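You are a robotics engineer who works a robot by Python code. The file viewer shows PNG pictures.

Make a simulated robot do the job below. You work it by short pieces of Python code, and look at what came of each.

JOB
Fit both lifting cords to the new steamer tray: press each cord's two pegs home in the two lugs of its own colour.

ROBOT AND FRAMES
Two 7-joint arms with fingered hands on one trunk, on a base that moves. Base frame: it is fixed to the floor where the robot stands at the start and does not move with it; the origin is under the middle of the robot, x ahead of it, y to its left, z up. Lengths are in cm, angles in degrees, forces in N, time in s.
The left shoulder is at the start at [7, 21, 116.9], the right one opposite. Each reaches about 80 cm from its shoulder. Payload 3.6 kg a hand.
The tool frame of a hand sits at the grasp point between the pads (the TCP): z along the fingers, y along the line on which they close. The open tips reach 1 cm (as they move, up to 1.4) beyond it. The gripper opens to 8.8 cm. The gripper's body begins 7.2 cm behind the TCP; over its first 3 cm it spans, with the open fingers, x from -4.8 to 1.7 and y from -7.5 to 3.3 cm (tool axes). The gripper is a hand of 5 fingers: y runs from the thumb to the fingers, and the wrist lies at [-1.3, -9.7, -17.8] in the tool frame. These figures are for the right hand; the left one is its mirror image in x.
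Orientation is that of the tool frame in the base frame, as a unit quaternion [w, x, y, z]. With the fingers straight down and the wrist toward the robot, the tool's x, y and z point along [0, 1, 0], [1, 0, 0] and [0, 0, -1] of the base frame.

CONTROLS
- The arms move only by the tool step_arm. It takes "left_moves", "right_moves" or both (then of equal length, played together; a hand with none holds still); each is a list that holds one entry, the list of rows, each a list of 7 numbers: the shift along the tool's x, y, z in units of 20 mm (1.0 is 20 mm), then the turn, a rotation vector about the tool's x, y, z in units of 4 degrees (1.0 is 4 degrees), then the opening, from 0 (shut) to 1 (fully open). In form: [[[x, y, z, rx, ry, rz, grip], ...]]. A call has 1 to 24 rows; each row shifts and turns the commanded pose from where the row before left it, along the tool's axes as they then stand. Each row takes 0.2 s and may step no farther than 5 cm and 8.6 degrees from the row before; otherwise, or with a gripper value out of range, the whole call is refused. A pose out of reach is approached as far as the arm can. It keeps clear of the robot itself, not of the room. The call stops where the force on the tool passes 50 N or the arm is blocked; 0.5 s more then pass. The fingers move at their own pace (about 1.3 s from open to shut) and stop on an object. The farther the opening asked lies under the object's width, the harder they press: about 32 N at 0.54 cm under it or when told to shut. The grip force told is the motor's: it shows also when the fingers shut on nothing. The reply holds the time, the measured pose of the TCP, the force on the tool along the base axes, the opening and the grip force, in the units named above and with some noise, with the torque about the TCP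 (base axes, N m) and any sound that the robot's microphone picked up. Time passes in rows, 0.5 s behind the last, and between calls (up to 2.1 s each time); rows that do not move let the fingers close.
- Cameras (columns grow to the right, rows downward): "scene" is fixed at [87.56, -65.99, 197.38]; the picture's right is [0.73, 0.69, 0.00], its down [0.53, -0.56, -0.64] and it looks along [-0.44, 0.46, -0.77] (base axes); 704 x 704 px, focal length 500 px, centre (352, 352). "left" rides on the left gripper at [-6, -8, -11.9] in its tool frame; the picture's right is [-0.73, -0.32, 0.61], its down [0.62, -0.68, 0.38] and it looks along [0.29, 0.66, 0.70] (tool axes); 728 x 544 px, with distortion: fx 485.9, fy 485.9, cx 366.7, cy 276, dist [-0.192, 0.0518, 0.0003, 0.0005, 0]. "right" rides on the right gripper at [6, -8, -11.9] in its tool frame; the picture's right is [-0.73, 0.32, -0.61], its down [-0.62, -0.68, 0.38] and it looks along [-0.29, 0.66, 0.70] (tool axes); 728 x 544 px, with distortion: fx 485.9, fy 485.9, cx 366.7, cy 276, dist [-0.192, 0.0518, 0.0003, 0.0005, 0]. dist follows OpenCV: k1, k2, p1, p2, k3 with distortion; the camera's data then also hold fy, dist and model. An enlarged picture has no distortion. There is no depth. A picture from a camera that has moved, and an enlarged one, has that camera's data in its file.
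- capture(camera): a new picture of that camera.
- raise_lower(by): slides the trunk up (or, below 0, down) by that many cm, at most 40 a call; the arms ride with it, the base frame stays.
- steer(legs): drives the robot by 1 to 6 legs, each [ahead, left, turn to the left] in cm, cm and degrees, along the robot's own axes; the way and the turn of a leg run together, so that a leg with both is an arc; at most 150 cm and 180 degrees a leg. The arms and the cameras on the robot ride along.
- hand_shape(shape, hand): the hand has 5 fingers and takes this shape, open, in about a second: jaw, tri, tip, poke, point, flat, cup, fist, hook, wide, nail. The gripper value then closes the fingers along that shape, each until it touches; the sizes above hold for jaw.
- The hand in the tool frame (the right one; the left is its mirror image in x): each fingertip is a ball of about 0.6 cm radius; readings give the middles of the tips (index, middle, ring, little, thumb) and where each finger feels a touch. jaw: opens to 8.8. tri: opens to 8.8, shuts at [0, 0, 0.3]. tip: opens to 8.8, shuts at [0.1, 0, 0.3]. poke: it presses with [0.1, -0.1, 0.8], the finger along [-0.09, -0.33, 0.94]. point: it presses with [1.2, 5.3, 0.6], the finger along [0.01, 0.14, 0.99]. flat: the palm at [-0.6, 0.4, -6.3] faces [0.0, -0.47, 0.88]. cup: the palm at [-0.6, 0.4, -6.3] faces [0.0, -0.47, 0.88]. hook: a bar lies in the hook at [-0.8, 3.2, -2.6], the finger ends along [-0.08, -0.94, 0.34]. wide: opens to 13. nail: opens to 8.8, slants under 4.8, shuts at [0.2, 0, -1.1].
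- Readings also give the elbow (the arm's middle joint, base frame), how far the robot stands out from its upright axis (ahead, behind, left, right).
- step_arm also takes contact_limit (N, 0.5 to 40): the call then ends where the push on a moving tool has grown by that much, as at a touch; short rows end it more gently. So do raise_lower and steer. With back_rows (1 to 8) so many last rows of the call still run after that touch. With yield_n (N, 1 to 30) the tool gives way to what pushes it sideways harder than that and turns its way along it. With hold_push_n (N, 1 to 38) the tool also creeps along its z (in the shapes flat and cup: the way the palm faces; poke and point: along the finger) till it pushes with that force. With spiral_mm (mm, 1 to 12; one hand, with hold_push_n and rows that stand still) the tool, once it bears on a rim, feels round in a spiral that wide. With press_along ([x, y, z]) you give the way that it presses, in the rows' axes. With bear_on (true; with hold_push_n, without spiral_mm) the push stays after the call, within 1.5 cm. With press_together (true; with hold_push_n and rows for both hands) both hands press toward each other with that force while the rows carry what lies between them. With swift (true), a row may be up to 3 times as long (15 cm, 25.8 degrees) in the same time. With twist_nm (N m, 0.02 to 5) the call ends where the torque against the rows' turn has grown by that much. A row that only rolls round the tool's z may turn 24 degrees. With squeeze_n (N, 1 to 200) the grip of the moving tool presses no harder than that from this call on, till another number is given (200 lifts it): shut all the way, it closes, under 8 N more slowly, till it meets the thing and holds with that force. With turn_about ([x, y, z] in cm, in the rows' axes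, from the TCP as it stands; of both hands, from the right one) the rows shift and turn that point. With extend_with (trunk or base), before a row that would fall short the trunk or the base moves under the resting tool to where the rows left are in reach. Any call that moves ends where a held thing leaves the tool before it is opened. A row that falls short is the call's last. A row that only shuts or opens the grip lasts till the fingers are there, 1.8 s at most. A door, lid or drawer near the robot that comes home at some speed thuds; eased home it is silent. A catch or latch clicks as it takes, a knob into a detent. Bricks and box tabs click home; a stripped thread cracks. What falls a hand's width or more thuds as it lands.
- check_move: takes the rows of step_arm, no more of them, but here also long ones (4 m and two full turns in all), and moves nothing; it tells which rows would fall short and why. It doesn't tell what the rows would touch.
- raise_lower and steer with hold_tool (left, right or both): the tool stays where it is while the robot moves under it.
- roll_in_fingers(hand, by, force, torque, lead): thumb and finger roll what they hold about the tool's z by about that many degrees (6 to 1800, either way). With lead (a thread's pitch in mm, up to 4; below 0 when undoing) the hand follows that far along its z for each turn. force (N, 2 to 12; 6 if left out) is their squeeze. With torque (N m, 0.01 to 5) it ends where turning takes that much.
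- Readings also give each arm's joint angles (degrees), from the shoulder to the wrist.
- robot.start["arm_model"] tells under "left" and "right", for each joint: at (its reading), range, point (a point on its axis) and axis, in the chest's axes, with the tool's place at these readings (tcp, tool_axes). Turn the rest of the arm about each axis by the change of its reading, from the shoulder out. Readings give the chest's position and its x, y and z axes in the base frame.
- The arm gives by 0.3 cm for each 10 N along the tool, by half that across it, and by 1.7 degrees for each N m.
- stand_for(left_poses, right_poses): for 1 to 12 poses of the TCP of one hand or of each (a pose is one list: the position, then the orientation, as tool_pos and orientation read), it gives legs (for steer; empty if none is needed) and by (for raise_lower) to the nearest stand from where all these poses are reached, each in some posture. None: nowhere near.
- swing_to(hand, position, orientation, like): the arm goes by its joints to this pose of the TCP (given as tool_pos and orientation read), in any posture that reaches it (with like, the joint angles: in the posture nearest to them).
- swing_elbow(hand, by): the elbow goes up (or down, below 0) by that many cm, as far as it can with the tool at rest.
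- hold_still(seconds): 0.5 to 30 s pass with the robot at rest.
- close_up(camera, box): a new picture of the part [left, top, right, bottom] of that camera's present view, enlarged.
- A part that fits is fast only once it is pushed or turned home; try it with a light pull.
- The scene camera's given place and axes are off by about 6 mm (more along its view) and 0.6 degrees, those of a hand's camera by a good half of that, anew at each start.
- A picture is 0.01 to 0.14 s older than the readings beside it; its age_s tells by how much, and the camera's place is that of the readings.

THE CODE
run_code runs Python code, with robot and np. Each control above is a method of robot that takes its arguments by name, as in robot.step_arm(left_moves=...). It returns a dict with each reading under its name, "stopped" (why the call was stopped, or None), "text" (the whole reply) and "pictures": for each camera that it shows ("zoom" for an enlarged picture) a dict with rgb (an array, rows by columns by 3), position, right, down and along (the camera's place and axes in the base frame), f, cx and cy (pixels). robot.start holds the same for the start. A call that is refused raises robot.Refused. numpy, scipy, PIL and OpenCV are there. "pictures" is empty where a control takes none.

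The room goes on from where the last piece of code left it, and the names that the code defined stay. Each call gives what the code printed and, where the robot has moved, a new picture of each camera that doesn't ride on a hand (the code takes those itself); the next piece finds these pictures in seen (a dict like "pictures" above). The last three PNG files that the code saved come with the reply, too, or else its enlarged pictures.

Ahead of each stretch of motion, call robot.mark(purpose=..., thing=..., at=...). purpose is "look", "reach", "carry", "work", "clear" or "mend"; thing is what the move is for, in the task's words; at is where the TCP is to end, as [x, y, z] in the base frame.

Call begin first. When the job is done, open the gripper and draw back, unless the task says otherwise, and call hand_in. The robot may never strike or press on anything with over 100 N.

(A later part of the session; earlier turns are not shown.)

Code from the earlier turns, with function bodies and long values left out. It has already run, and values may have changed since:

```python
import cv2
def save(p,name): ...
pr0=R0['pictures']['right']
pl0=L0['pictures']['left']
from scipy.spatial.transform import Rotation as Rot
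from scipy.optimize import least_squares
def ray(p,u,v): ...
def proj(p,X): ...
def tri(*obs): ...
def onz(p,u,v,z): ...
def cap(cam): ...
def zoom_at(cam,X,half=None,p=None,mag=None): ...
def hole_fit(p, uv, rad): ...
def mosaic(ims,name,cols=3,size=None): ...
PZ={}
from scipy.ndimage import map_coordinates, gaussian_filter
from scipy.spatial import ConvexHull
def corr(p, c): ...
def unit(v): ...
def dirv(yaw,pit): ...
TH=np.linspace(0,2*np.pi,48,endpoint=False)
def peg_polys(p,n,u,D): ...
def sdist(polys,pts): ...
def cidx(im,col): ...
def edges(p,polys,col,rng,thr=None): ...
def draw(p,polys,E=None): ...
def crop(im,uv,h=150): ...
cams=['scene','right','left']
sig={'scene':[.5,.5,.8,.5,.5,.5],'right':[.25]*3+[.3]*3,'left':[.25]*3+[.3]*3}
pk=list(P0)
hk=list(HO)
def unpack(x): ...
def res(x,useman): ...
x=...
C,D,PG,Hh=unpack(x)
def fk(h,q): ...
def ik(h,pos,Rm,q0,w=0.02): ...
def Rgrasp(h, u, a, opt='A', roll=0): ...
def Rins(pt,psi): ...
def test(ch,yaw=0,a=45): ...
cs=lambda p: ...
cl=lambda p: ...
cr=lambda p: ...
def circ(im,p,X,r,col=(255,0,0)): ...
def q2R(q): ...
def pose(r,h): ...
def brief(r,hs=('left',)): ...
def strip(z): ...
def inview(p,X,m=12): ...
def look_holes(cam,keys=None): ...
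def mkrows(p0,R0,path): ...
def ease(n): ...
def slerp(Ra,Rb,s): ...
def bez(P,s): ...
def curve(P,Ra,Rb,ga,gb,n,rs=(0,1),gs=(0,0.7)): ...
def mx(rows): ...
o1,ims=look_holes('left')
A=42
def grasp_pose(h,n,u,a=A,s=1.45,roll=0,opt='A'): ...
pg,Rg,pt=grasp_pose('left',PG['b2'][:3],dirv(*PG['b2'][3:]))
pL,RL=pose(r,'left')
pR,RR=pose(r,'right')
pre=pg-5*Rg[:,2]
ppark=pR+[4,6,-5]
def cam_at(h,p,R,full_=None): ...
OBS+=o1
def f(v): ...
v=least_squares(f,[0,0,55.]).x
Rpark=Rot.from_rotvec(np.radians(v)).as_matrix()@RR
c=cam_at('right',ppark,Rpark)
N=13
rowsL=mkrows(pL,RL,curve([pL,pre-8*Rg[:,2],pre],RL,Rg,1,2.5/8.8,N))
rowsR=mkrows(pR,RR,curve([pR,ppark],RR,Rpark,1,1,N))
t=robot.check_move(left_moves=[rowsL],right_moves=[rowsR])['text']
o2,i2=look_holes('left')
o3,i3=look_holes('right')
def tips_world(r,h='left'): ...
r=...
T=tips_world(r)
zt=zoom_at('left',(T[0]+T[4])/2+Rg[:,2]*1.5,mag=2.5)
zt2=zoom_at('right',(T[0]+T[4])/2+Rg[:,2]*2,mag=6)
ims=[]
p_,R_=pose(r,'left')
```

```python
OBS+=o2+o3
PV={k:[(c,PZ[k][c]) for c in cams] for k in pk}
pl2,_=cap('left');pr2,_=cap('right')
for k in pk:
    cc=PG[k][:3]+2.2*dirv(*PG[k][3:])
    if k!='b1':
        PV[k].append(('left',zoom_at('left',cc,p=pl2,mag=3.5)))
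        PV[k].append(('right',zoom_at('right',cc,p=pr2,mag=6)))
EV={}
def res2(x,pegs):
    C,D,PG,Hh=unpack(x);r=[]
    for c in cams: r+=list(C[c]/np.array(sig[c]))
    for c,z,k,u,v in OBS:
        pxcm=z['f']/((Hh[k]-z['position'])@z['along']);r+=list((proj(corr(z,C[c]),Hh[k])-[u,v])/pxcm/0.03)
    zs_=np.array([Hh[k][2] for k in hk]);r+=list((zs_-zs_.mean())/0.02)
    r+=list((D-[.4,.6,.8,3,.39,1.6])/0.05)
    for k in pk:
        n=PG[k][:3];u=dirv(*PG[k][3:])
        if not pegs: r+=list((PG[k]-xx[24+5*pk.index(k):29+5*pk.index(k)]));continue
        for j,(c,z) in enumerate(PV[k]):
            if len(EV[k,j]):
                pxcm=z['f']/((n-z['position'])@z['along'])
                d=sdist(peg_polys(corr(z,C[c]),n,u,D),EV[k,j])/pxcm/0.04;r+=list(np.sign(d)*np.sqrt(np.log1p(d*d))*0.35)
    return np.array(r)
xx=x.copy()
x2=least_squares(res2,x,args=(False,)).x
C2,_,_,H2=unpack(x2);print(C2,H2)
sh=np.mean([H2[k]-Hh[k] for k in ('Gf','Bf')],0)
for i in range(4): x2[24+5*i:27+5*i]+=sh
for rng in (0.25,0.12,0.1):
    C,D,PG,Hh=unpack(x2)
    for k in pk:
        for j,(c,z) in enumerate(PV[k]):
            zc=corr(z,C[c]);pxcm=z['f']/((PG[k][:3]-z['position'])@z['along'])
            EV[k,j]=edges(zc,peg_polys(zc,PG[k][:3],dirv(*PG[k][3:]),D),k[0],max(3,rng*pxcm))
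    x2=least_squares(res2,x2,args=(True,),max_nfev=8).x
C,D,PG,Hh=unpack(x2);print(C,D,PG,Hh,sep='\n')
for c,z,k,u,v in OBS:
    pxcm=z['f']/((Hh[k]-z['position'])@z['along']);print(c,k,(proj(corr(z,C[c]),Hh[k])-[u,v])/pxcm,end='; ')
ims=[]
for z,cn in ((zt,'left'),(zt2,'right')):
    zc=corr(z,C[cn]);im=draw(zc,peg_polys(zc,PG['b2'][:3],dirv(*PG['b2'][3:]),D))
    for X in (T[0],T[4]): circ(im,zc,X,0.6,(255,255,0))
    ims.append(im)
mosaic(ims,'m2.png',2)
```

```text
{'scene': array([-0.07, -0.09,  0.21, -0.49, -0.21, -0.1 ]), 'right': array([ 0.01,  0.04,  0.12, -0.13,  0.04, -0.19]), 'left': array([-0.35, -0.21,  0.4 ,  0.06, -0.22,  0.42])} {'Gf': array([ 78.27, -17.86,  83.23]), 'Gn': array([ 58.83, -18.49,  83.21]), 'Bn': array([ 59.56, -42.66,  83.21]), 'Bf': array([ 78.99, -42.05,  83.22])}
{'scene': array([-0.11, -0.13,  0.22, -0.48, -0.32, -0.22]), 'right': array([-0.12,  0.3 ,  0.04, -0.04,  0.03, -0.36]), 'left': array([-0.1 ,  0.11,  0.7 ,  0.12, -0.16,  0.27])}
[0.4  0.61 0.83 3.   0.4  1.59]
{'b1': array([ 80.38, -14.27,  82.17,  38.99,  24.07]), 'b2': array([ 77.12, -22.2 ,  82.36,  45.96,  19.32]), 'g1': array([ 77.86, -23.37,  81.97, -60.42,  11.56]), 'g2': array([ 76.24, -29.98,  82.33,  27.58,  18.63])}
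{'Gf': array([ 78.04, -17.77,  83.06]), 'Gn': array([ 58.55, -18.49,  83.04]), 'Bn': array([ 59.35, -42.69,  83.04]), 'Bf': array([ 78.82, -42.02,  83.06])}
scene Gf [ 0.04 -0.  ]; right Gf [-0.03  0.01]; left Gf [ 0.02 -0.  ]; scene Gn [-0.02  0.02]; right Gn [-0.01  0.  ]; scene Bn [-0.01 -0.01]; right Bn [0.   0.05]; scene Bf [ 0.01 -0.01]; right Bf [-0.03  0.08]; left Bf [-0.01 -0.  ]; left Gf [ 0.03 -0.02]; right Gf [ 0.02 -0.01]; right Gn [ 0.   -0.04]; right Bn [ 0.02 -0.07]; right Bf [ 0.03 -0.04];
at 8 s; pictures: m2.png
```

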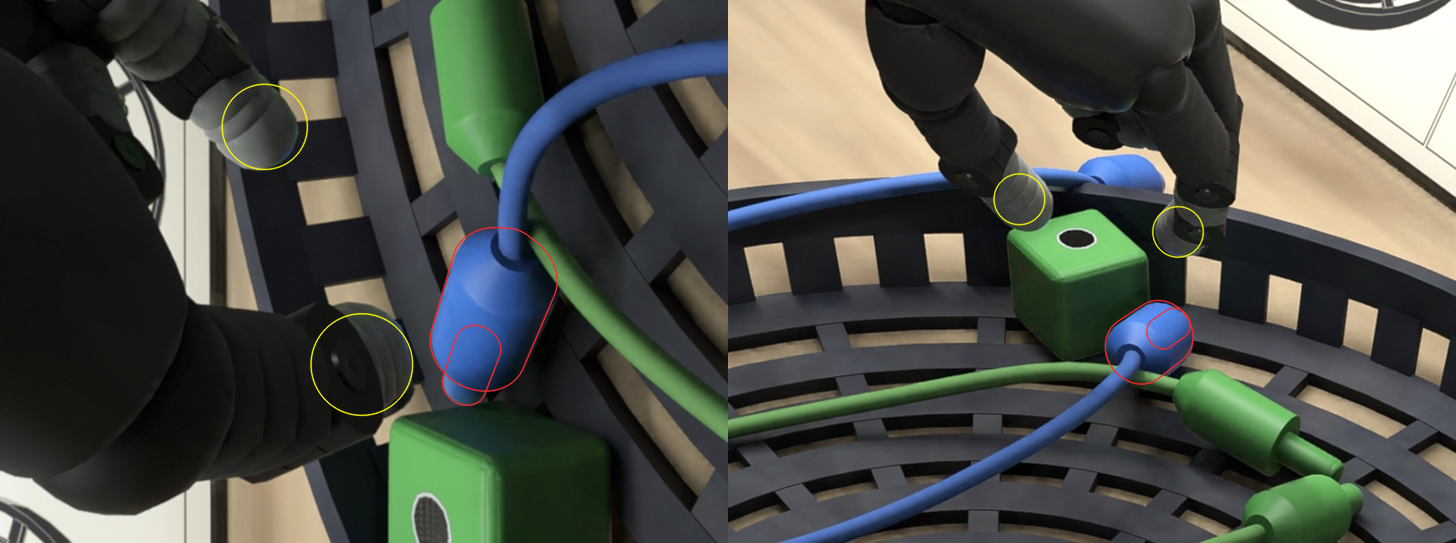

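```python
# nominal camera mounts, to read the tool pose from a picture's camera data
def ortho(A): U,_,Vt=np.linalg.svd(A);return U@Vt
def camR(p): return ortho(np.array([p['right'],p['down'],p['along']],float).T)
MT={}
for h,pic in (('left',pl0),('right',pr0)):
    Rt=np.array([[0,1,0],[1,0,0],[0,0,-1.]])
    MT[h]=pose(robot.start,h)[1].T@camR(pic)
M2=pose(r,'left')[1].T@camR(pl2);print(np.degrees(Rot.from_matrix(MT['left'].T@M2).as_rotvec()))
MT['left']=slerp(MT['left'],M2,0.5)
def tool_from_cam(p,h='left'):
    R=camR(p)@MT[h].T;return np.array(p['position'])-R@np.array([-6 if h=='left' else 6,-8,-11.9]),R
TIPC=np.array([-0.04,-0.11,0.33])
def grasp_pose(h,n,u,a=A,s=1.45,roll=0,opt='A'):
    R,pt=Rgrasp(h,u,a,opt,roll);return n+s*u-R@TIPC,R,pt
pg,Rg,pt=grasp_pose('left',PG['b2'][:3],dirv(*PG['b2'][3:]))
pg=pg+0.08*Rg[:,1]+[0,0,0.05]
pL,RL=tool_from_cam(pl2);print(pL,pg)
rows=mkrows(pL,RL,curve([pL,pg-2.5*Rg[:,2],pg],RL,Rg,2.5/8.8,2.5/8.8,6))
robot.mark(purpose='reach',thing="blue cord's first peg",at=[float(a) for a in pg])
r=robot.step_arm(left_moves=[rows],contact_limit=5);print(r['text'])
def show_tips(r,k=None,nm='m2.png',peg=None):
    pl,_=cap('left');pr,_=cap('right');p,R=tool_from_cam(pl);T=p+np.array(r['left_fingertips'])@R.T;ims=[]
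    for cn,pp,mag in (('left',pl,2.8),('right',pr,6)):
        z=zoom_at(cn,(T[0]+T[4])/2,p=pp,mag=mag);zc=corr(z,C[cn])
        im=z['rgb'].copy()
        if k: im=draw(zc,peg_polys(zc,PG[k][:3],dirv(*PG[k][3:]),D))
        if peg is not None: im=draw(zc,peg_polys(zc,peg[0],peg[1],D))
        for X in (T[0],T[4]): circ(im,zc,X,0.6,(255,255,0))
        ims.append(im)
    mosaic(ims,nm,2);return p,R,T
print(show_tips(r,'b2'))
```

```text
[-0.13 -0.08 -0.07]
[ 76.18 -22.92  86.86] [ 78.12 -21.44  82.24]
clock: 10.6
left_tool_pos: [78.08, -21.49, 82.32]
left_orientation: [-0.098, 0.892, 0.379, 0.227]
left_ft_force: [-0.3, -0.3, -0.1]
left_ft_torque: [-0.01, -0.06, 0.01]
left_gripper_width: 2.38
left_finger_force: 0.0
left_shape: tip
left_fingertips: [[-0.05, 1.78, 0.38], [0.72, -0.28, -4.06], [2.09, -0.6, -4.6], [2.99, -0.71, -5.18], [-0.02, -2.0, 0.27]]
left_joint angles: [88.4, 24.3, -123.9, 78.6, 36.8, -33.2, 44.0]
left_elbow: [48.67, -2.51, 114.8]
right_tool_pos: [56.03, -69.15, 105.38]
right_orientation: [-0.246, 0.456, 0.845, 0.131]
right_ft_force: [0.2, 0.1, -1.0]
right_ft_torque: [0.04, -0.01, 0.02]
right_gripper_width: 8.75
right_finger_force: 0.1
right_shape: jaw
right_fingertips: [[0.51, 4.91, 0.23], [-0.87, 5.01, 0.33], [-2.36, 5.04, -0.02], [-3.64, 4.77, -1.6], [0.04, -5.02, 0.1]]
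right_joint angles: [-52.5, 93.4, 55.7, 97.5, 134.5, -69.3, -18.9]
right_elbow: [24.11, -85.48, 118.21]
left joints allow a turn about the tool's z of: [10.0, -100.0]
trunk travel left (down, up): [-70.7, 23.3]
robot x, y, heading: [12.61, -34.44, 0.2]
stands out: [68.5, 26.7, 39.2, 58.3]
chest position: [13.21, -34.17, 117.15]
chest axes: [[1.0, 0.0017, -0.0028], [-0.0017, 1.0, 0.0012], [0.0028, -0.0012, 1.0]]
(array([ 78.28, -21.61,  82.26]), array([[ 0.61,  0.72,  0.33],
       [ 0.63, -0.69,  0.35],
       [ 0.48, -0.  , -0.88]]), array([[ 79.66, -22.75,  81.89],
       [ 77.18, -22.38,  86.17],
       [ 77.61, -21.48,  87.3 ],
       [ 77.89, -21.04,  88.24],
       [ 76.92, -20.14,  82.02]]))
at 11 s; pictures: scene, m2.png
```

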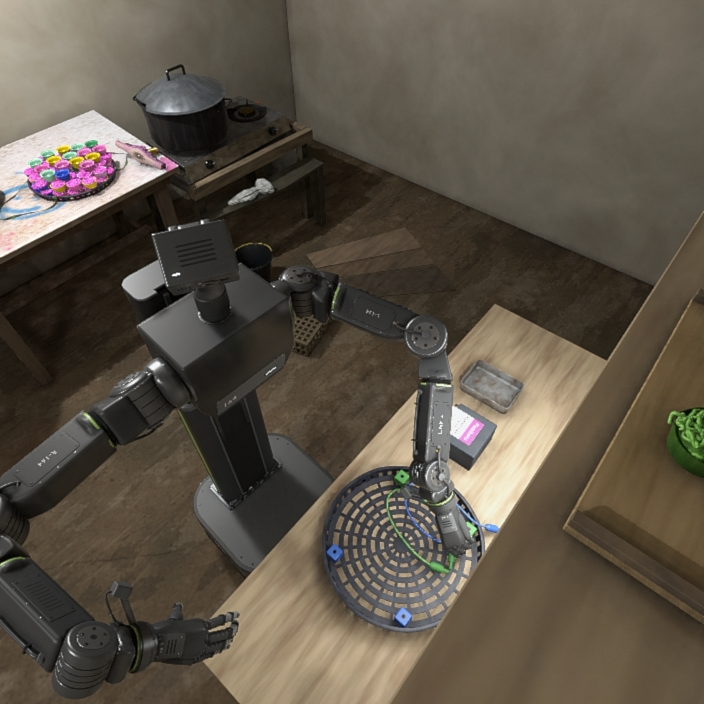

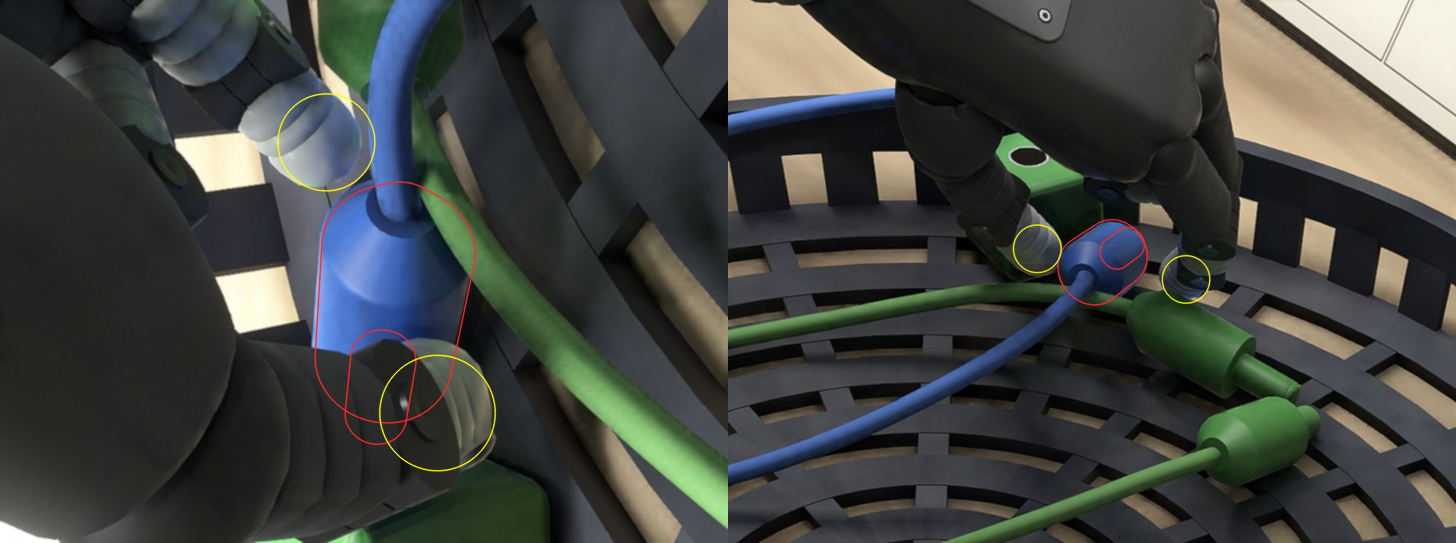

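```python
r=robot.step_arm(left_moves=[[[0,0,0,0,0,0,0]]],squeeze_n=25);print(r['text'][:700])
print(show_tips(r,'b2')[0])
```

```text
clock: 12.0
left_tool_pos: [78.09, -21.48, 82.32]
left_orientation: [-0.098, 0.891, 0.38, 0.227]
left_ft_force: [0.8, -0.7, 0.3]
left_mean force: [-0.09, -0.17, 0.08]
left_ft_torque: [-0.03, 0.03, 0.01]
left_gripper_width: 0.93
left_finger_force: 24.6
left_shape: tip
left_fingertips: [[-0.17, 1.02, 0.25], [0.7, -0.23, -4.57], [2.08, -0.65, -5.2], [3.04, -0.55, -5.68], [0.0, -1.18, 0.19]]
left_touch: [[-0.04, 0.79, 0.28], -, -, -, [-0.11, -0.81, 0.18]]
left_joint angles: [88.4, 24.4, -123.9, 78.6, 36.8, -33.3, 44.0]
left_elbow: [48.67, -2.51, 114.8]
right_tool_pos: [56.03, -69.16, 105.38]
right_orientation: [-0.246, 0.456, 0.845, 0.131]
right_ft_force: [0.1, 0.5, 0.2]
right_mean force: [-0.08
[ 78.28 -21.6   82.26]
at 12 s; pictures: scene, m2.png
```

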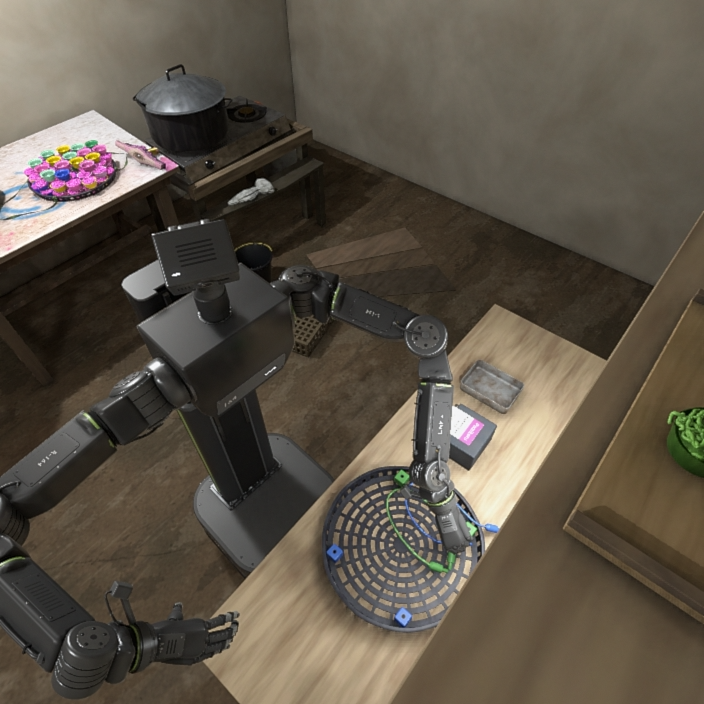

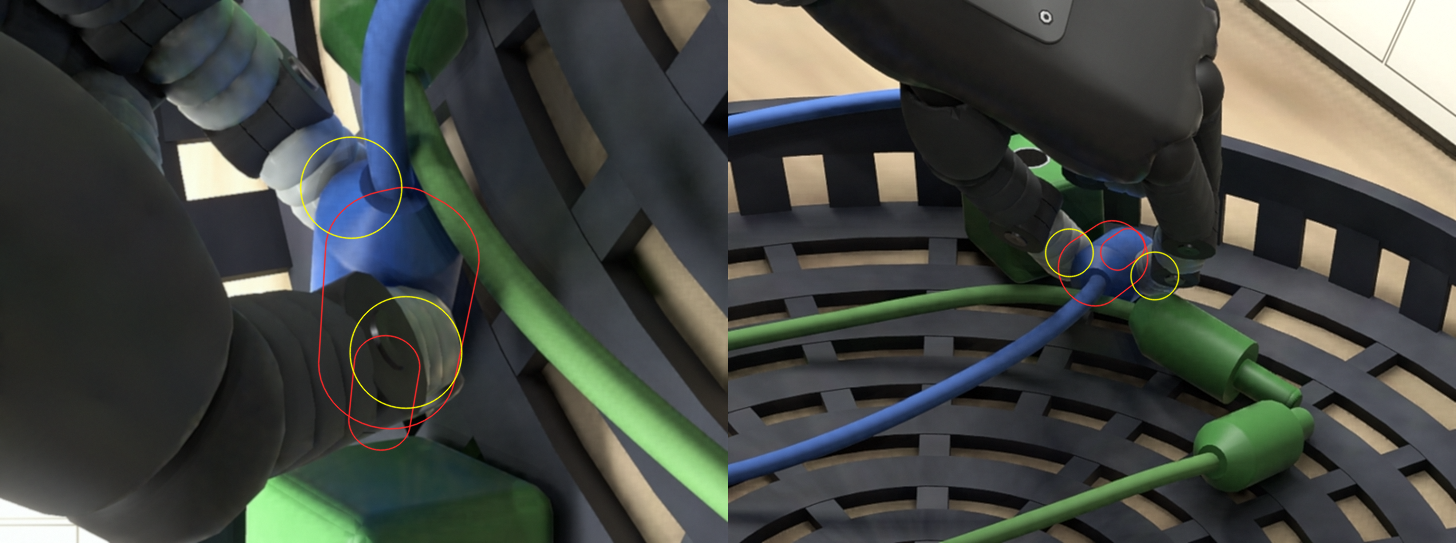

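```python
LT=D[3]+D[5]
def tip_pose(hole,above,ut,tipt,psi):
    R=Rins(ut,psi);return np.array(hole)+[0,0,above]-R@tipt,R
ut=pt.copy();nt=np.array([-0.07,0,0.23])-1.45*ut;tipt=nt+LT*ut
pL,RL=pose(r,'left')
pe,Re=tip_pose(Hh['Bf'],1.2,ut,tipt,-12)
rows=mkrows(pL,RL,curve([pL,pL+[-1.2,-1.2,9],pe+[0,3,5],pe],RL,Re,0,0,17,rs=(0.12,0.97)))
t=robot.check_move(left_moves=[rows])['text'];print(t,mx(rows),pe)
if t.startswith('every row'):
    robot.mark(purpose='carry',thing="blue cord's first peg",at=[float(a) for a in pe])
    r=robot.step_arm(left_moves=[rows]);brief(r);print(r['left_fingertips'],r.get('left_touch'))
    p,R=pose(r,'left');print(show_tips(r,peg=(p+R@nt,R@ut))[0])
    pl,_=cap('left');pr,_=cap('right');mosaic([pl['rgb'],pr['rgb']],'m.png',2)
```

```text
every row is in reach
left fingertips at the last pose, as now bent (base frame): [[79.7, -42.3, 87.4], [79.2, -38.2, 90.5], [79.2, -36.7, 90.0], [79.5, -35.7, 89.7], [77.6, -41.7, 87.4]] (np.float64(2.17), np.float64(7.02)) [ 78.86 -41.82  87.52]
t 16.3 stopped None
left [78.89, -41.73, 87.44] [0.227, 0.727, 0.585, -0.279] F [-0.1, -1.3, 0.3] T [-0.03, 0.01, 0.0] w 1.14 ff 11.5 q [72.6, 10.1, -92.7, 50.7, 104.4, -23.3, 26.6] elbow [49.11, -10.57, 108.12]
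[[-0.27, 0.98, 0.23], [0.69, -0.17, -5.04], [2.07, -0.36, -5.65], [3.12, -0.38, -5.96], [-0.11, -1.25, 0.17]] [[-0.38, 0.67, 0.41], None, None, None, [-0.34, -0.97, 0.35]]
[ 78.98 -41.84  87.45]
at 16 s; pictures: scene, m2.png, m.png
```

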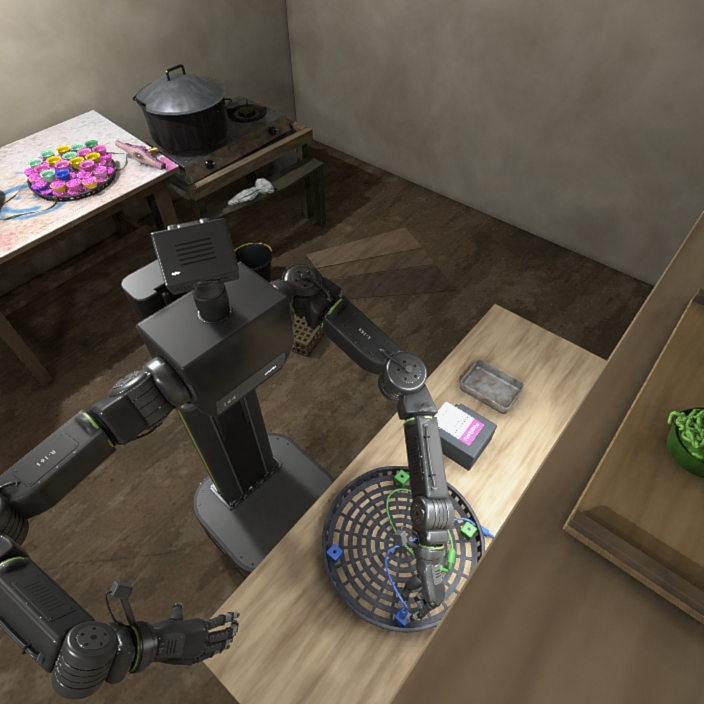

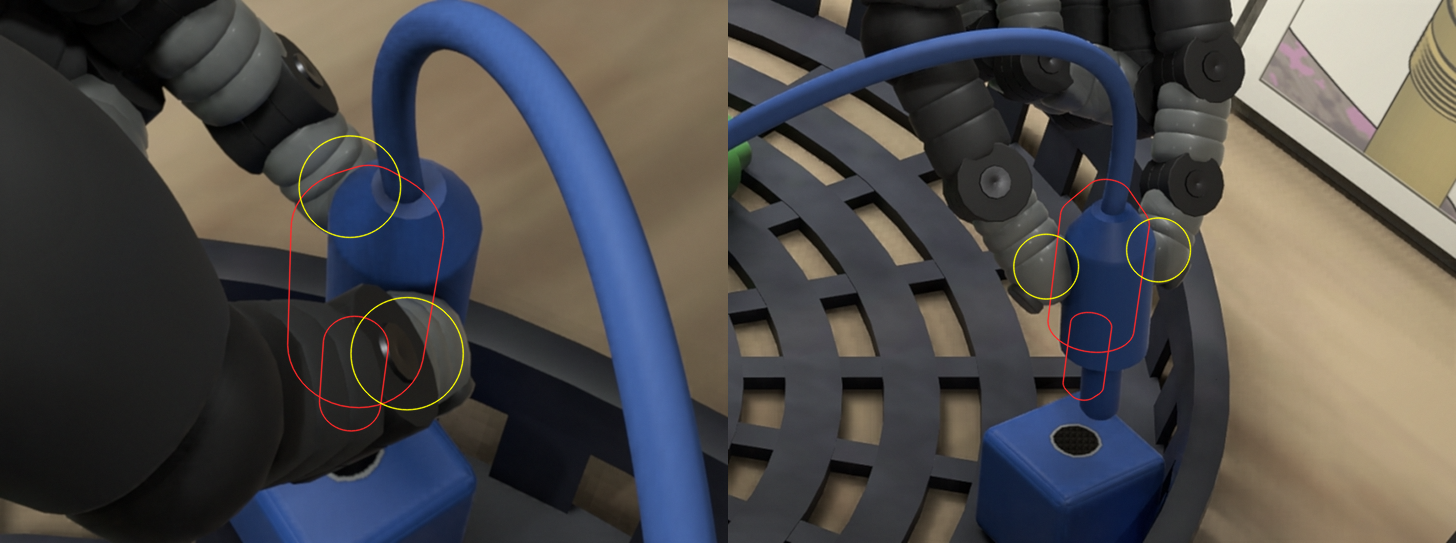

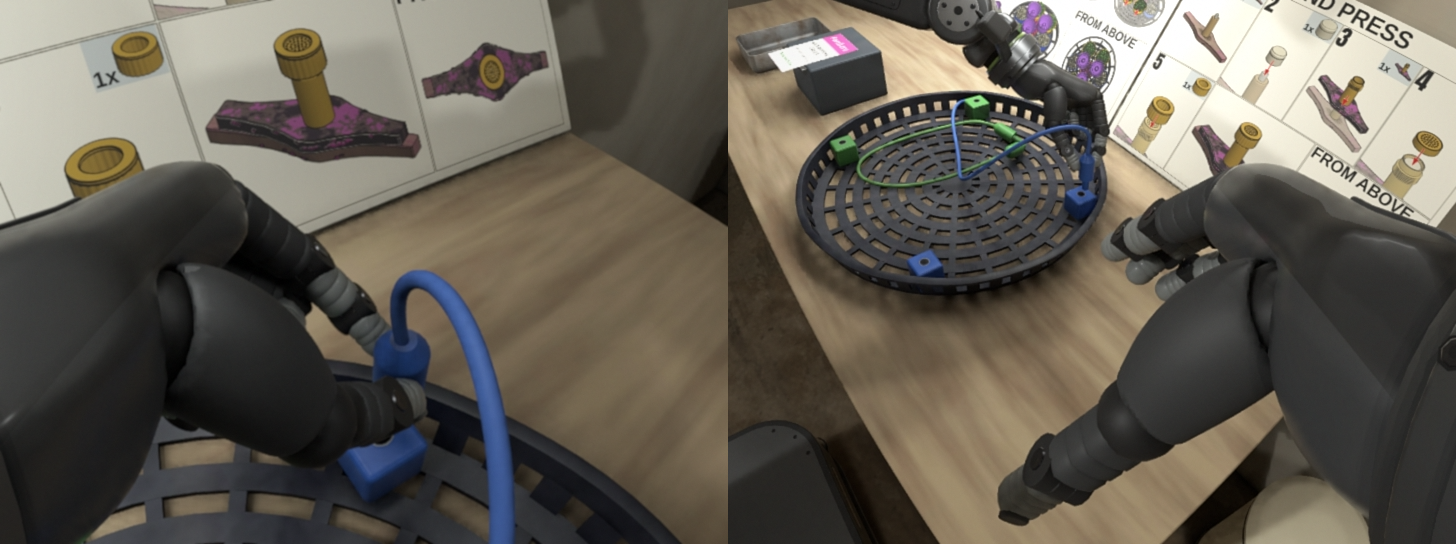

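```python
def fit_peg(views,n,u,col,rngs=(0.5,0.25,0.12,0.08),prior=None,show=True,thr=None):
    # views: list of corrected pictures
    e1=unit(np.cross(u,[1,0.1,0.2]));e2=np.cross(u,e1);u0=np.array(u);c0=np.array(n)+1.8*u0
    def get(x):
        uu=unit(u0+x[3]*e1+x[4]*e2);return c0+x[:3]-1.8*uu,uu
    x=np.zeros(5)
    for rng in rngs:
        n_,u_=get(x);E=[];S=[]
        for z in views:
            pxcm=z['f']/((n_-z['position'])@z['along']);S.append(pxcm)
            E.append(edges(z,peg_polys(z,n_,u_,D),col,max(3,rng*pxcm),thr))
        def f(x):
            n_,u_=get(x);r=list(x[:3]/1.0)+list(x[3:]/0.4)
            for z,e,s in zip(views,E,S):
                if len(e):
                    d=sdist(peg_polys(z,n_,u_,D),e)/s/max(0.03,rng/4);r+=list(np.sign(d)*np.sqrt(np.log1p(d*d)))
            if prior: r+=list(prior(n_,u_))
            return np.array(r)
        x=least_squares(f,x,max_nfev=25).x
    n_,u_=get(x)
    ims=[]
    for z,e in zip(views,E):
        pxcm=z['f']/((n_-z['position'])@z['along']);h=int(min(3.6*pxcm,270))
        ims.append(cv2.resize(crop(draw(z,peg_polys(z,n_,u_,D),e),proj(z,n_+2.6*u_),h),(480,480),interpolation=cv2.INTER_CUBIC))
    return n_,u_,ims
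def views_at(X,cams_=('left','right','scene')):
    out=[]
    for c in cams_:
        p,_=cap(c)
        if inview(p,X,2):
            d=np.linalg.norm(X-p['position']);out.append(corr(zoom_at(c,X,p=p,mag=min(6,max(2,d/6.5))),C[c]))
    return out
p,R=pose(r,'left');n0=p+R@(nt+[-0.3,-0.1,0.3]);u0=R@ut
V=views_at(n0+2.5*u0)
n1,u1,ims=fit_peg(V,n0,u0,'b');mosaic(ims,'m.png',3)
print('neck',n1,'dir',u1,'tip',n1+LT*u1,'hole',Hh['Bf']);print('in tool',R.T@(n1-p),R.T@u1, 'was',nt,ut)
o,i=look_holes('right',['Bf','Bn']);o_,i_=look_holes('scene',['Bf','Bn']);mosaic(i+i_,'m2.png',4)
```

```text
neck [ 78.71 -42.24  88.68] dir [-0.07 -0.15 -0.99] tip [ 78.38 -42.93  84.15] hole [ 78.82 -42.02  83.06]
in tool [-1.23 -0.06 -0.56] [ 0.54 -0.04  0.84] was [-1.04  0.   -0.85] [0.67 0.   0.74]
Bf right off cm [-0.03  0.03] dia 0.95
Bn right off cm [-0.01  0.06] dia 1.01
Bf not found
Bn scene off cm [0.01 0.  ] dia 0.99
at 16 s; pictures: m.png, m2.png
```

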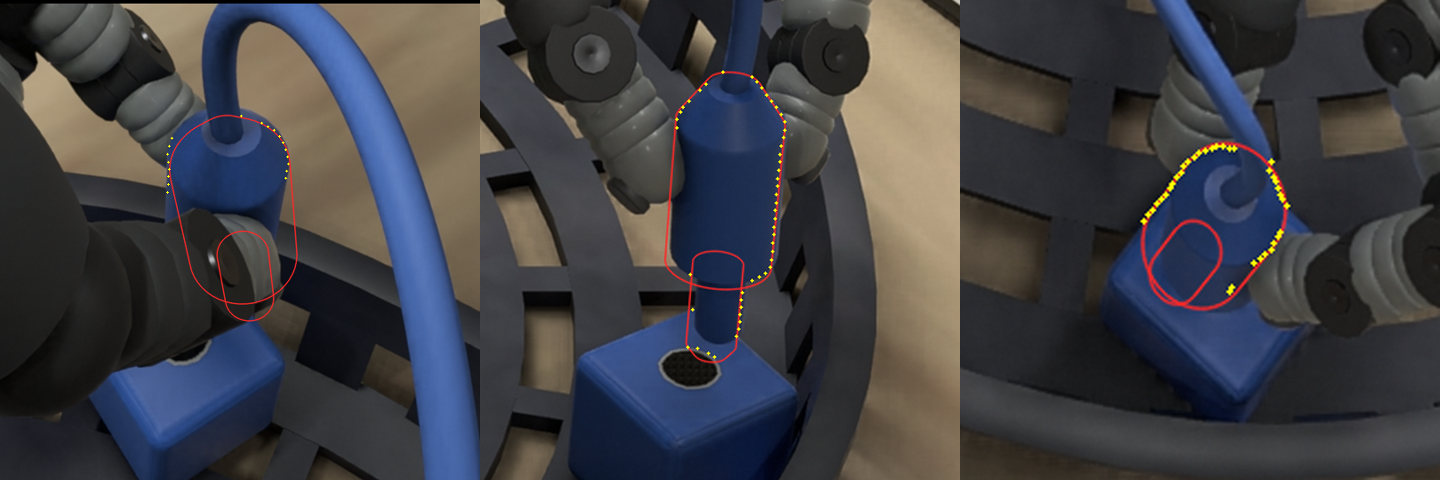

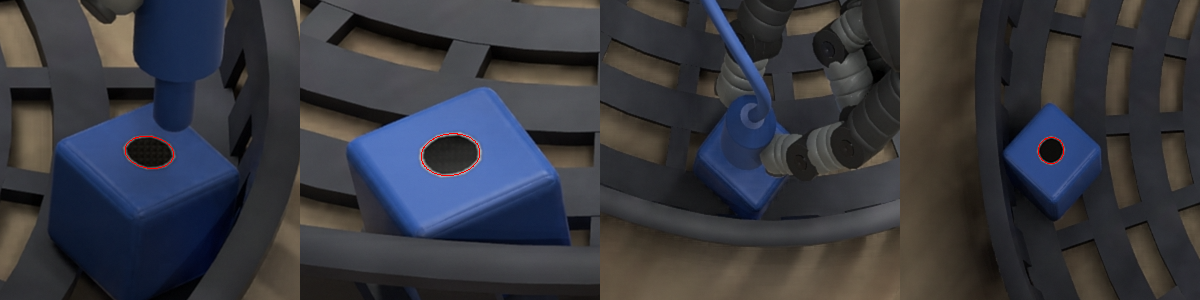

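```python
def logim(p):
    if '_L' not in p:
        im=gaussian_filter(p['rgb'].astype(float),(0.8,0.8,0));p['_L']=np.log(im+12)
    return p['_L']
def model_pts(p,n,u,dense=1):
    # visible edge samples: (pixel, outward normal, kind)
    polys=peg_polys(p,n,u,D);out=[]
    vw=unit(n+2*u-p['position']);rear=vw@u>0
    for k,(V,_) in enumerate(polys):
        Vc=np.vstack([V,V[:1]]);L=np.r_[0,np.cumsum(np.linalg.norm(np.diff(Vc,axis=0),axis=1))]
        for s in np.linspace(0,L[-1],80 if k==0 else 50,endpoint=False):
            i=np.searchsorted(L,s,side='right')-1;t=unit(Vc[i+1]-Vc[i]);q=Vc[i]+t*(s-L[i])
            if (k==1)==rear and sdist([polys[1-k]],q[None])[0]<2: continue
            out.append((q,np.array([t[1],-t[0]]),k))
    if vw@u>0.25:
        V=neck_poly(p,n,u)[0];c=V.mean(0)
        for i in range(0,len(V),2):
            t=unit(V[(i+1)%len(V)]-V[i-1]);out.append((V[i],np.array([t[1],-t[0]]),2))
    return out
def neck_poly(p,n,u):
    e1=unit(np.cross(u,[0.3,0.2,1] if abs(u[2])<0.8 else [1,0,0]));e2=np.cross(u,e1)
    q=proj(p,n+D[0]*(np.outer(np.cos(TH),e1)+np.outer(np.sin(TH),e2)));h=ConvexHull(q);return q[h.vertices],h.equations
def gedges(p,n,u,col,rng):
    L=logim(p);I=p.setdefault('_I'+col,cidx(p['rgb'],col));H,W=I.shape;out=[]
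    r=np.arange(-rng-2,rng+2.01,0.5)
    for q,nn,k in model_pts(p,n,u):
        P=q+np.outer(r,nn)
        if P.min()<1 or P[:,0].max()>W-2 or P[:,1].max()>H-2: continue
        t=np.array([-nn[1],nn[0]])
        pr=np.mean([[map_coordinates(L[...,c],[P[:,1]+o*t[1],P[:,0]+o*t[0]],order=1) for c in range(3)] for o in (-1.5,0,1.5)],0).T
        g=np.linalg.norm(pr[4:]-pr[:-4],axis=1);rr=r[2:-2]
        Pi=q+np.outer(rr-2.5,nn);ins=map_coordinates(I,[Pi[:,1],Pi[:,0]],order=1)>(0.2 if col=='b' else 0.12)
        pkx=[j for j in range(1,len(g)-1) if g[j]>=g[j-1] and g[j]>g[j+1] and g[j]>0.07 and ins[j]]
        if not pkx: continue
        j=max(pkx,key=lambda j:min(g[j],0.3)*np.exp(-(rr[j]/rng)**2))
        dd=0.5*(g[j-1]-g[j+1])/(g[j-1]-2*g[j]+g[j+1])
        out.append(np.r_[q+nn*(rr[j]+0.5*dd),k])
    return np.array(out).reshape(-1,3)
def fit_peg(views,n,u,col,rngs=(0.2,0.12,0.08,0.06),vs=0.06,manual=None):
    e1=unit(np.cross(u,[1,0.1,0.2]));e2=np.cross(u,e1);u0=np.array(u);c0=np.array(n)+1.8*u0;nv=len(views)
    def get(x):
        uu=unit(u0+x[3]*e1+x[4]*e2);return c0+x[:3]-1.8*uu,uu
    def sh(x,j): z=views[j];return x[5+2*j]*z['right']+x[6+2*j]*z['down']
    x=np.zeros(5+2*nv);S=[z['f']/((c0-z['position'])@z['along']) for z in views]
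    base=lambda x:list(x[:3]/1.0)+list(x[3:5]/0.3)+list(x[5:]/vs)
    if manual:
        def f0(x):
            n_,u_=get(x);r=base(x)
            for j,s,uv in manual: r+=list((proj(views[j],n_+s*u_+sh(x,j))-uv)/S[j]/0.05)
            return np.array(r)
        x=least_squares(f0,x).x
    for rng in rngs:
        n_,u_=get(x);E=[gedges(z,n_+sh(x,j),u_,col,max(2.5,rng*S[j])) for j,z in enumerate(views)]
        def f(x):
            n_,u_=get(x);r=base(x)
            for j,(z,e) in enumerate(zip(views,E)):
                if len(e):
                    nn=n_+sh(x,j);P=peg_polys(z,nn,u_,D)+[neck_poly(z,nn,u_)]
                    d=np.concatenate([sdist([P[k]],e[e[:,2]==k,:2]) for k in range(3)])/S[j]/max(0.025,rng/4)
                    r+=list(0.5*np.sign(d)*np.sqrt(np.log1p(d*d)))
            return np.array(r)
        x=least_squares(f,x,max_nfev=25).x
    n_,u_=get(x);ims=[]
    for j,(z,e) in enumerate(zip(views,E)):
        h=int(min(3.6*S[j],270));nn=n_+sh(x,j)
        zz=dict(z);zz['rgb']=np.clip(255*(z['rgb']/255.)**0.7,0,255).astype(np.uint8)
        ims.append(cv2.resize(crop(draw(zz,peg_polys(z,nn,u_,D)+[neck_poly(z,nn,u_)],e[:,:2]),proj(z,n_+2.6*u_),h),(480,480),interpolation=cv2.INTER_CUBIC))
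    print('view shifts',x[5:])
    return n_,u_,ims
def uncrop(z,cen,uv):
    pxcm=z['f']/((n1-z['position'])@z['along']);h=int(min(3.6*pxcm,270));return np.round(proj(z,cen))+(np.array(uv)-240)*h/240
cen=n1+2.6*u1
manual=[(0,0,uncrop(V[0],cen,(232,136))),(1,0,uncrop(V[1],cen,(256,91))),(1,LT-0.05,uncrop(V[1],cen,(238,329))),(2,0,uncrop(V[2],cen,(272,194)))]
n2,u2,ims=fit_peg(V,n0,u0,'b',manual=manual);mosaic(ims,'m.png',3)
print('neck',n2,'dir',u2,'tip',n2+LT*u2,'hole',Hh['Bf']);print('in tool',R.T@(n2-p),R.T@u2, 'was',nt,ut)
```

```text
view shifts [-0.05 -0.06 -0.04  0.03 -0.04  0.01]
neck [ 78.66 -42.35  88.75] dir [ 0.04 -0.05 -1.  ] tip [ 78.84 -42.58  84.16] hole [ 78.82 -42.02  83.06]
in tool [-1.36 -0.09 -0.53] [0.64 0.05 0.77] was [-1.04  0.   -0.85] [0.67 0.   0.74]
at 16 s; pictures: m.png
```

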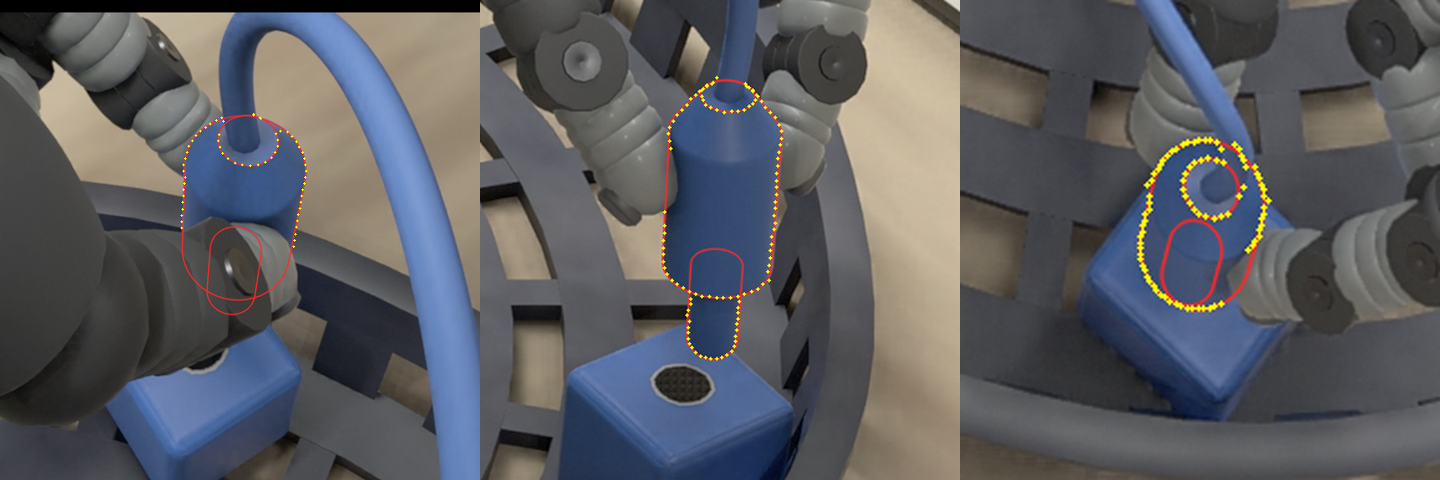

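```python
def align_rows(r,n,u,target,nrows=4,g=0,via=None):
    p,R=pose(r,'left');tip=n+LT*u
    ax=np.cross(u,[0,0,-1.]);dR=Rot.from_rotvec(unit(ax)*np.arcsin(np.linalg.norm(ax)))
    path=[]
    for s in ease(nrows):
        d=Rot.from_rotvec(dR.as_rotvec()*min(1,s*1.3)).as_matrix()
        t=tip+(target-tip)*np.array([min(1,s*1.3),min(1,s*1.3),s])
        path.append((t+d@(p-tip),d@R,g))
    return mkrows(p,R,path),path[-1][0]
def measure(r,nt,ut,col,hole,**kw):
    p,R=pose(r,'left');n0=p+R@nt;u0=R@ut
    V=views_at(n0+2.5*u0);n,u,ims=fit_peg(V,n0,u0,col,**kw);mosaic(ims,'m.png',3)
    print('dir',np.round(u,3),'tip-hole',n+LT*u-Hh[hole],'in tool',R.T@(n-p),R.T@u)
    return n,u,R.T@(n-p),R.T@u,V
nt,ut=R.T@(n2-p),R.T@u2
rows,pe=align_rows(r,n2,u2,Hh['Bf']+[0,0,0.25])
robot.mark(purpose='carry',thing="blue cord's first peg",at=[float(a) for a in pe])
r=robot.step_arm(left_moves=[rows]);brief(r);print(r['left_fingertips'],r.get('left_touch'))
n2,u2,nt,ut,V=measure(r,nt,ut,'b','Bf')
```

```text
t 18.1 stopped None
left [78.9, -41.59, 86.8] [0.197, 0.727, 0.596, -0.278] F [-0.3, 0.0, -0.8] T [0.02, -0.02, 0.02] w 1.04 ff 11.3 q [73.2, 8.5, -93.5, 47.7, 104.2, -26.8, 27.2] elbow [49.14, -11.48, 108.45]
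[[0.03, 1.08, 0.27], [0.69, -0.17, -5.04], [2.18, -0.24, -5.53], [3.07, -0.4, -5.93], [-0.33, -1.19, 0.13]] [[-0.28, 0.84, 0.38], None, None, None, [-0.42, -0.79, 0.33]]
view shifts [ 0.02  0.01 -0.01  0.    0.02  0.03]
dir [-0.17  0.   -0.98] tip-hole [-0.55 -0.13  0.32] in tool [-1.12  0.23 -0.52] [ 0.61 -0.12  0.78]
at 18 s; pictures: scene, m.png
```

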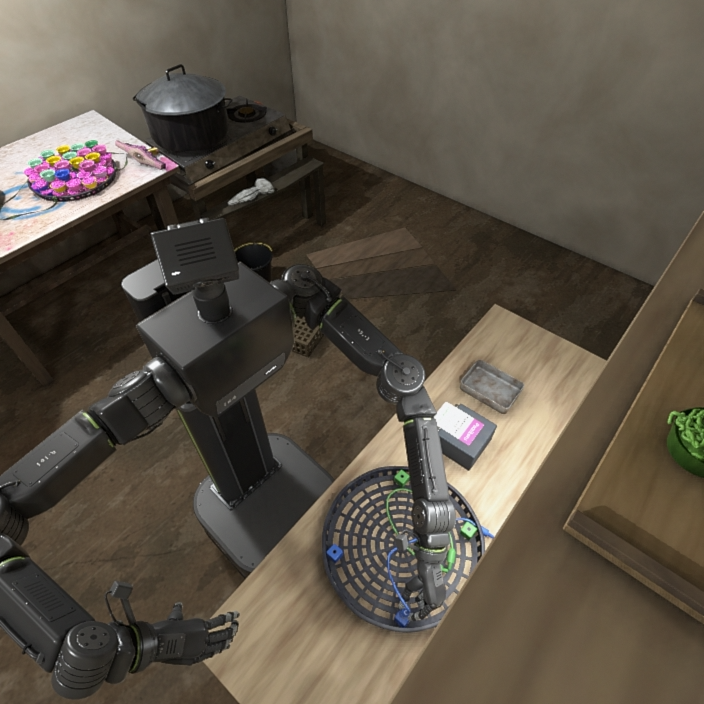

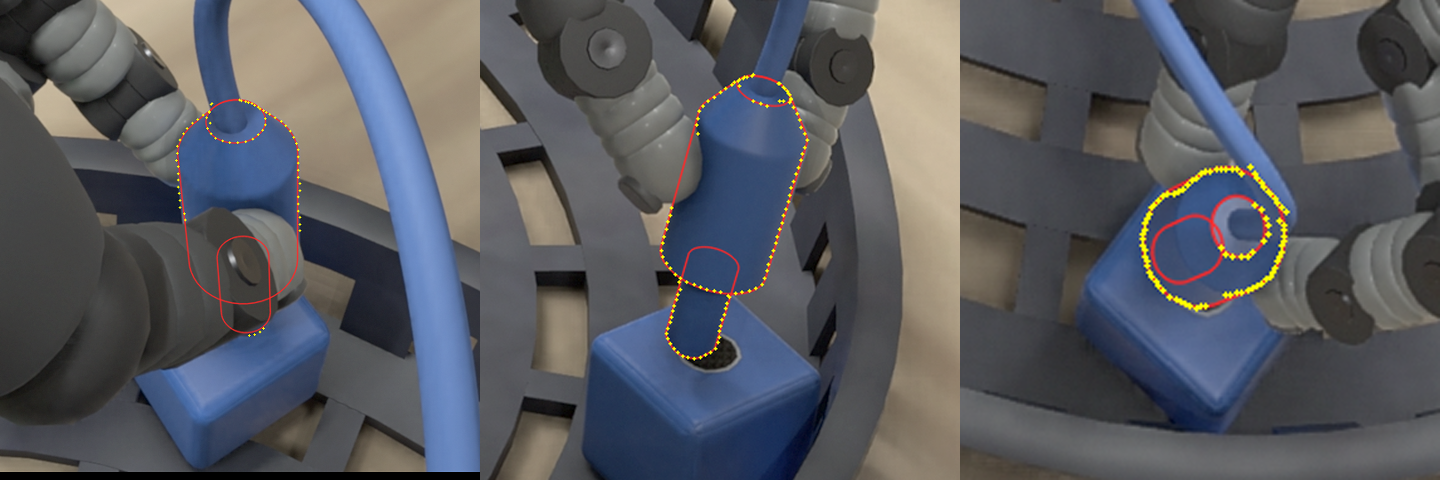

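```python
n2,u2,nt,ut,V=measure(r,nt,ut,'b','Bf')
r=robot.hold_still(seconds=0.5);brief(r);print(r['left_fingertips'],r.get('left_touch'))
n2,u2,nt,ut,V=measure(r,nt,ut,'b','Bf')
```

```text
view shifts [ 0.02  0.01 -0.01  0.    0.02  0.03]
dir [-0.17  0.01 -0.99] tip-hole [-0.54 -0.12  0.32] in tool [-1.12  0.22 -0.52] [ 0.61 -0.12  0.78]
t 18.6 stopped None
left [78.91, -41.58, 86.79] [0.195, 0.727, 0.597, -0.277] F [0.4, 0.9, 0.2] T [-0.02, 0.02, 0.04] w 1.03 ff 11.2 q [73.2, 8.5, -93.6, 47.7, 104.1, -26.8, 27.2] elbow [49.14, -11.48, 108.45]
[[-0.15, 0.98, 0.29], [0.69, -0.17, -5.04], [2.18, -0.24, -5.53], [3.07, -0.4, -5.93], [-0.29, -1.23, 0.15]] [[-0.18, 0.83, 0.34], None, None, None, [-0.27, -0.82, 0.31]]
view shifts [ 0.01  0.   -0.02  0.    0.02  0.03]
dir [-0.11  0.   -0.99] tip-hole [-0.39 -0.09  0.26] in tool [-1.11  0.08 -0.51] [ 0.62 -0.06  0.78]
at 19 s; pictures: scene, m.png
```

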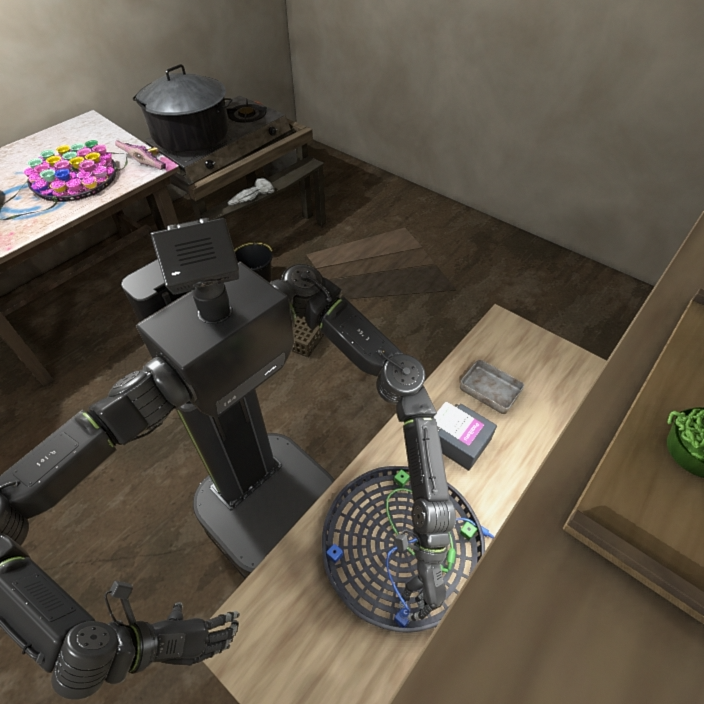

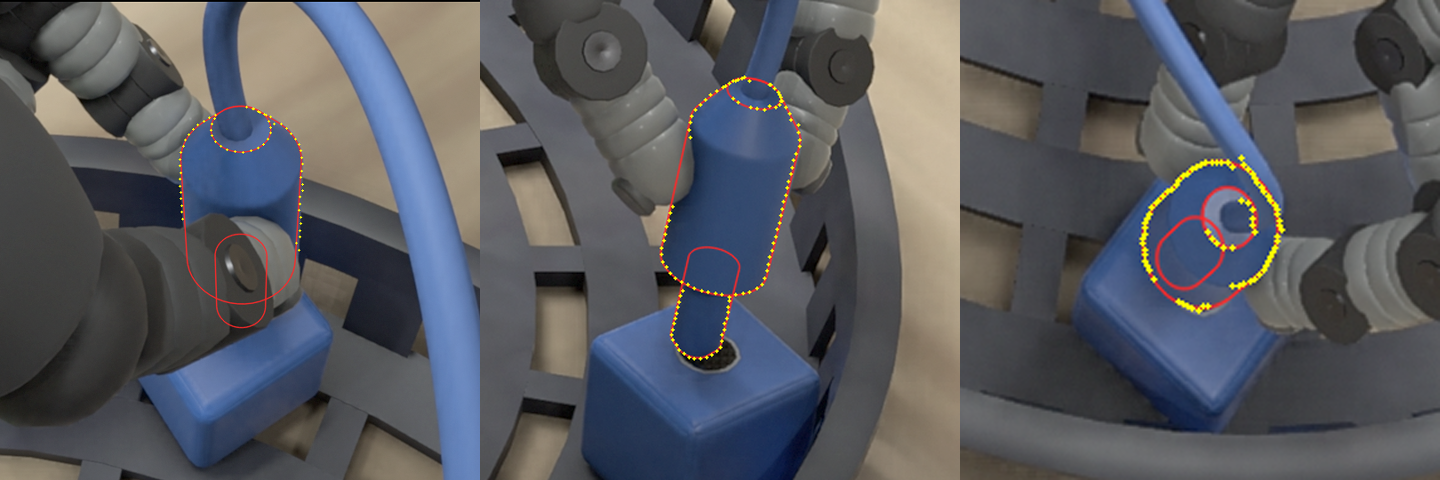

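```python
p,R=pose(r,'left')
ntm=np.array([-1.18,0.06,-0.52]);utm=unit([0.622,-0.045,0.78])
nm,um=p+R@ntm,R@utm;print(nm+LT*um-Hh['Bf'],um)
rows,pe=align_rows(r,nm,um,Hh['Bf']+[0,0,0.15],nrows=2)
Rn=R@Rot.from_rotvec(np.radians(np.array(rows[0][3:6])*4)).as_matrix()@Rot.from_rotvec(np.radians(np.array(rows[1][3:6])*4)).as_matrix()
dn=Rn.T@[0,0,-1.]
rows+=[[*map(float,dn*0.2/2),0,0,0,0]]*4
robot.mark(purpose='work',thing="blue cord's first peg",at=[float(a) for a in pe-[0,0,0.8]])
r=robot.step_arm(left_moves=[rows],contact_limit=4);brief(r);print(r['left_fingertips'],r.get('left_touch'));print([l for l in r['text'].split('\n') if not l.startswith(('left_','right_'))])
n2,u2,nt,ut,V=measure(r,ntm,utm,'b','Bf')
```

```text
[-0.35 -0.13  0.31] [-0.09  0.   -1.  ]
t 20.5 stopped None
left [78.79, -41.34, 85.94] [0.225, 0.739, 0.586, -0.246] F [-1.8, 1.4, 2.9] T [0.01, 0.05, 0.0] w 1.15 ff 21.3 q [73.8, 10.4, -98.4, 51.8, 102.5, -18.8, 29.3] elbow [49.19, -10.2, 108.35]
[[-0.38, 1.06, 0.33], [0.69, -0.17, -5.04], [2.18, -0.24, -5.53], [3.07, -0.4, -5.93], [-0.13, -1.17, 0.21]] [[-0.35, 0.65, 0.47], None, None, None, [-0.2, -0.77, 0.25]]
['clock: 20.5', "left joints allow a turn about the tool's z of: [0.0, 0.0]", 'trunk travel left (down, up): [-70.7, 23.3]', 'robot x, y, heading: [12.61, -34.44, 0.2]', 'stands out: [70.5, 26.7, 30.7, 58.3]', 'chest position: [13.1, -34.14, 117.1]', 'chest axes: [[1.0, 0.0018, -0.0023], [-0.0018, 1.0, 0.0014], [0.0023, -0.0014, 1.0]]']
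view shifts [-0.02 -0.05 -0.04  0.04 -0.    0.01]
dir [ 0.02 -0.03 -1.  ] tip-hole [-0.02 -0.04 -0.5 ] in tool [-1.2   0.12 -0.57] [ 0.61 -0.02  0.79]
at 21 s; pictures: scene, m.png
```

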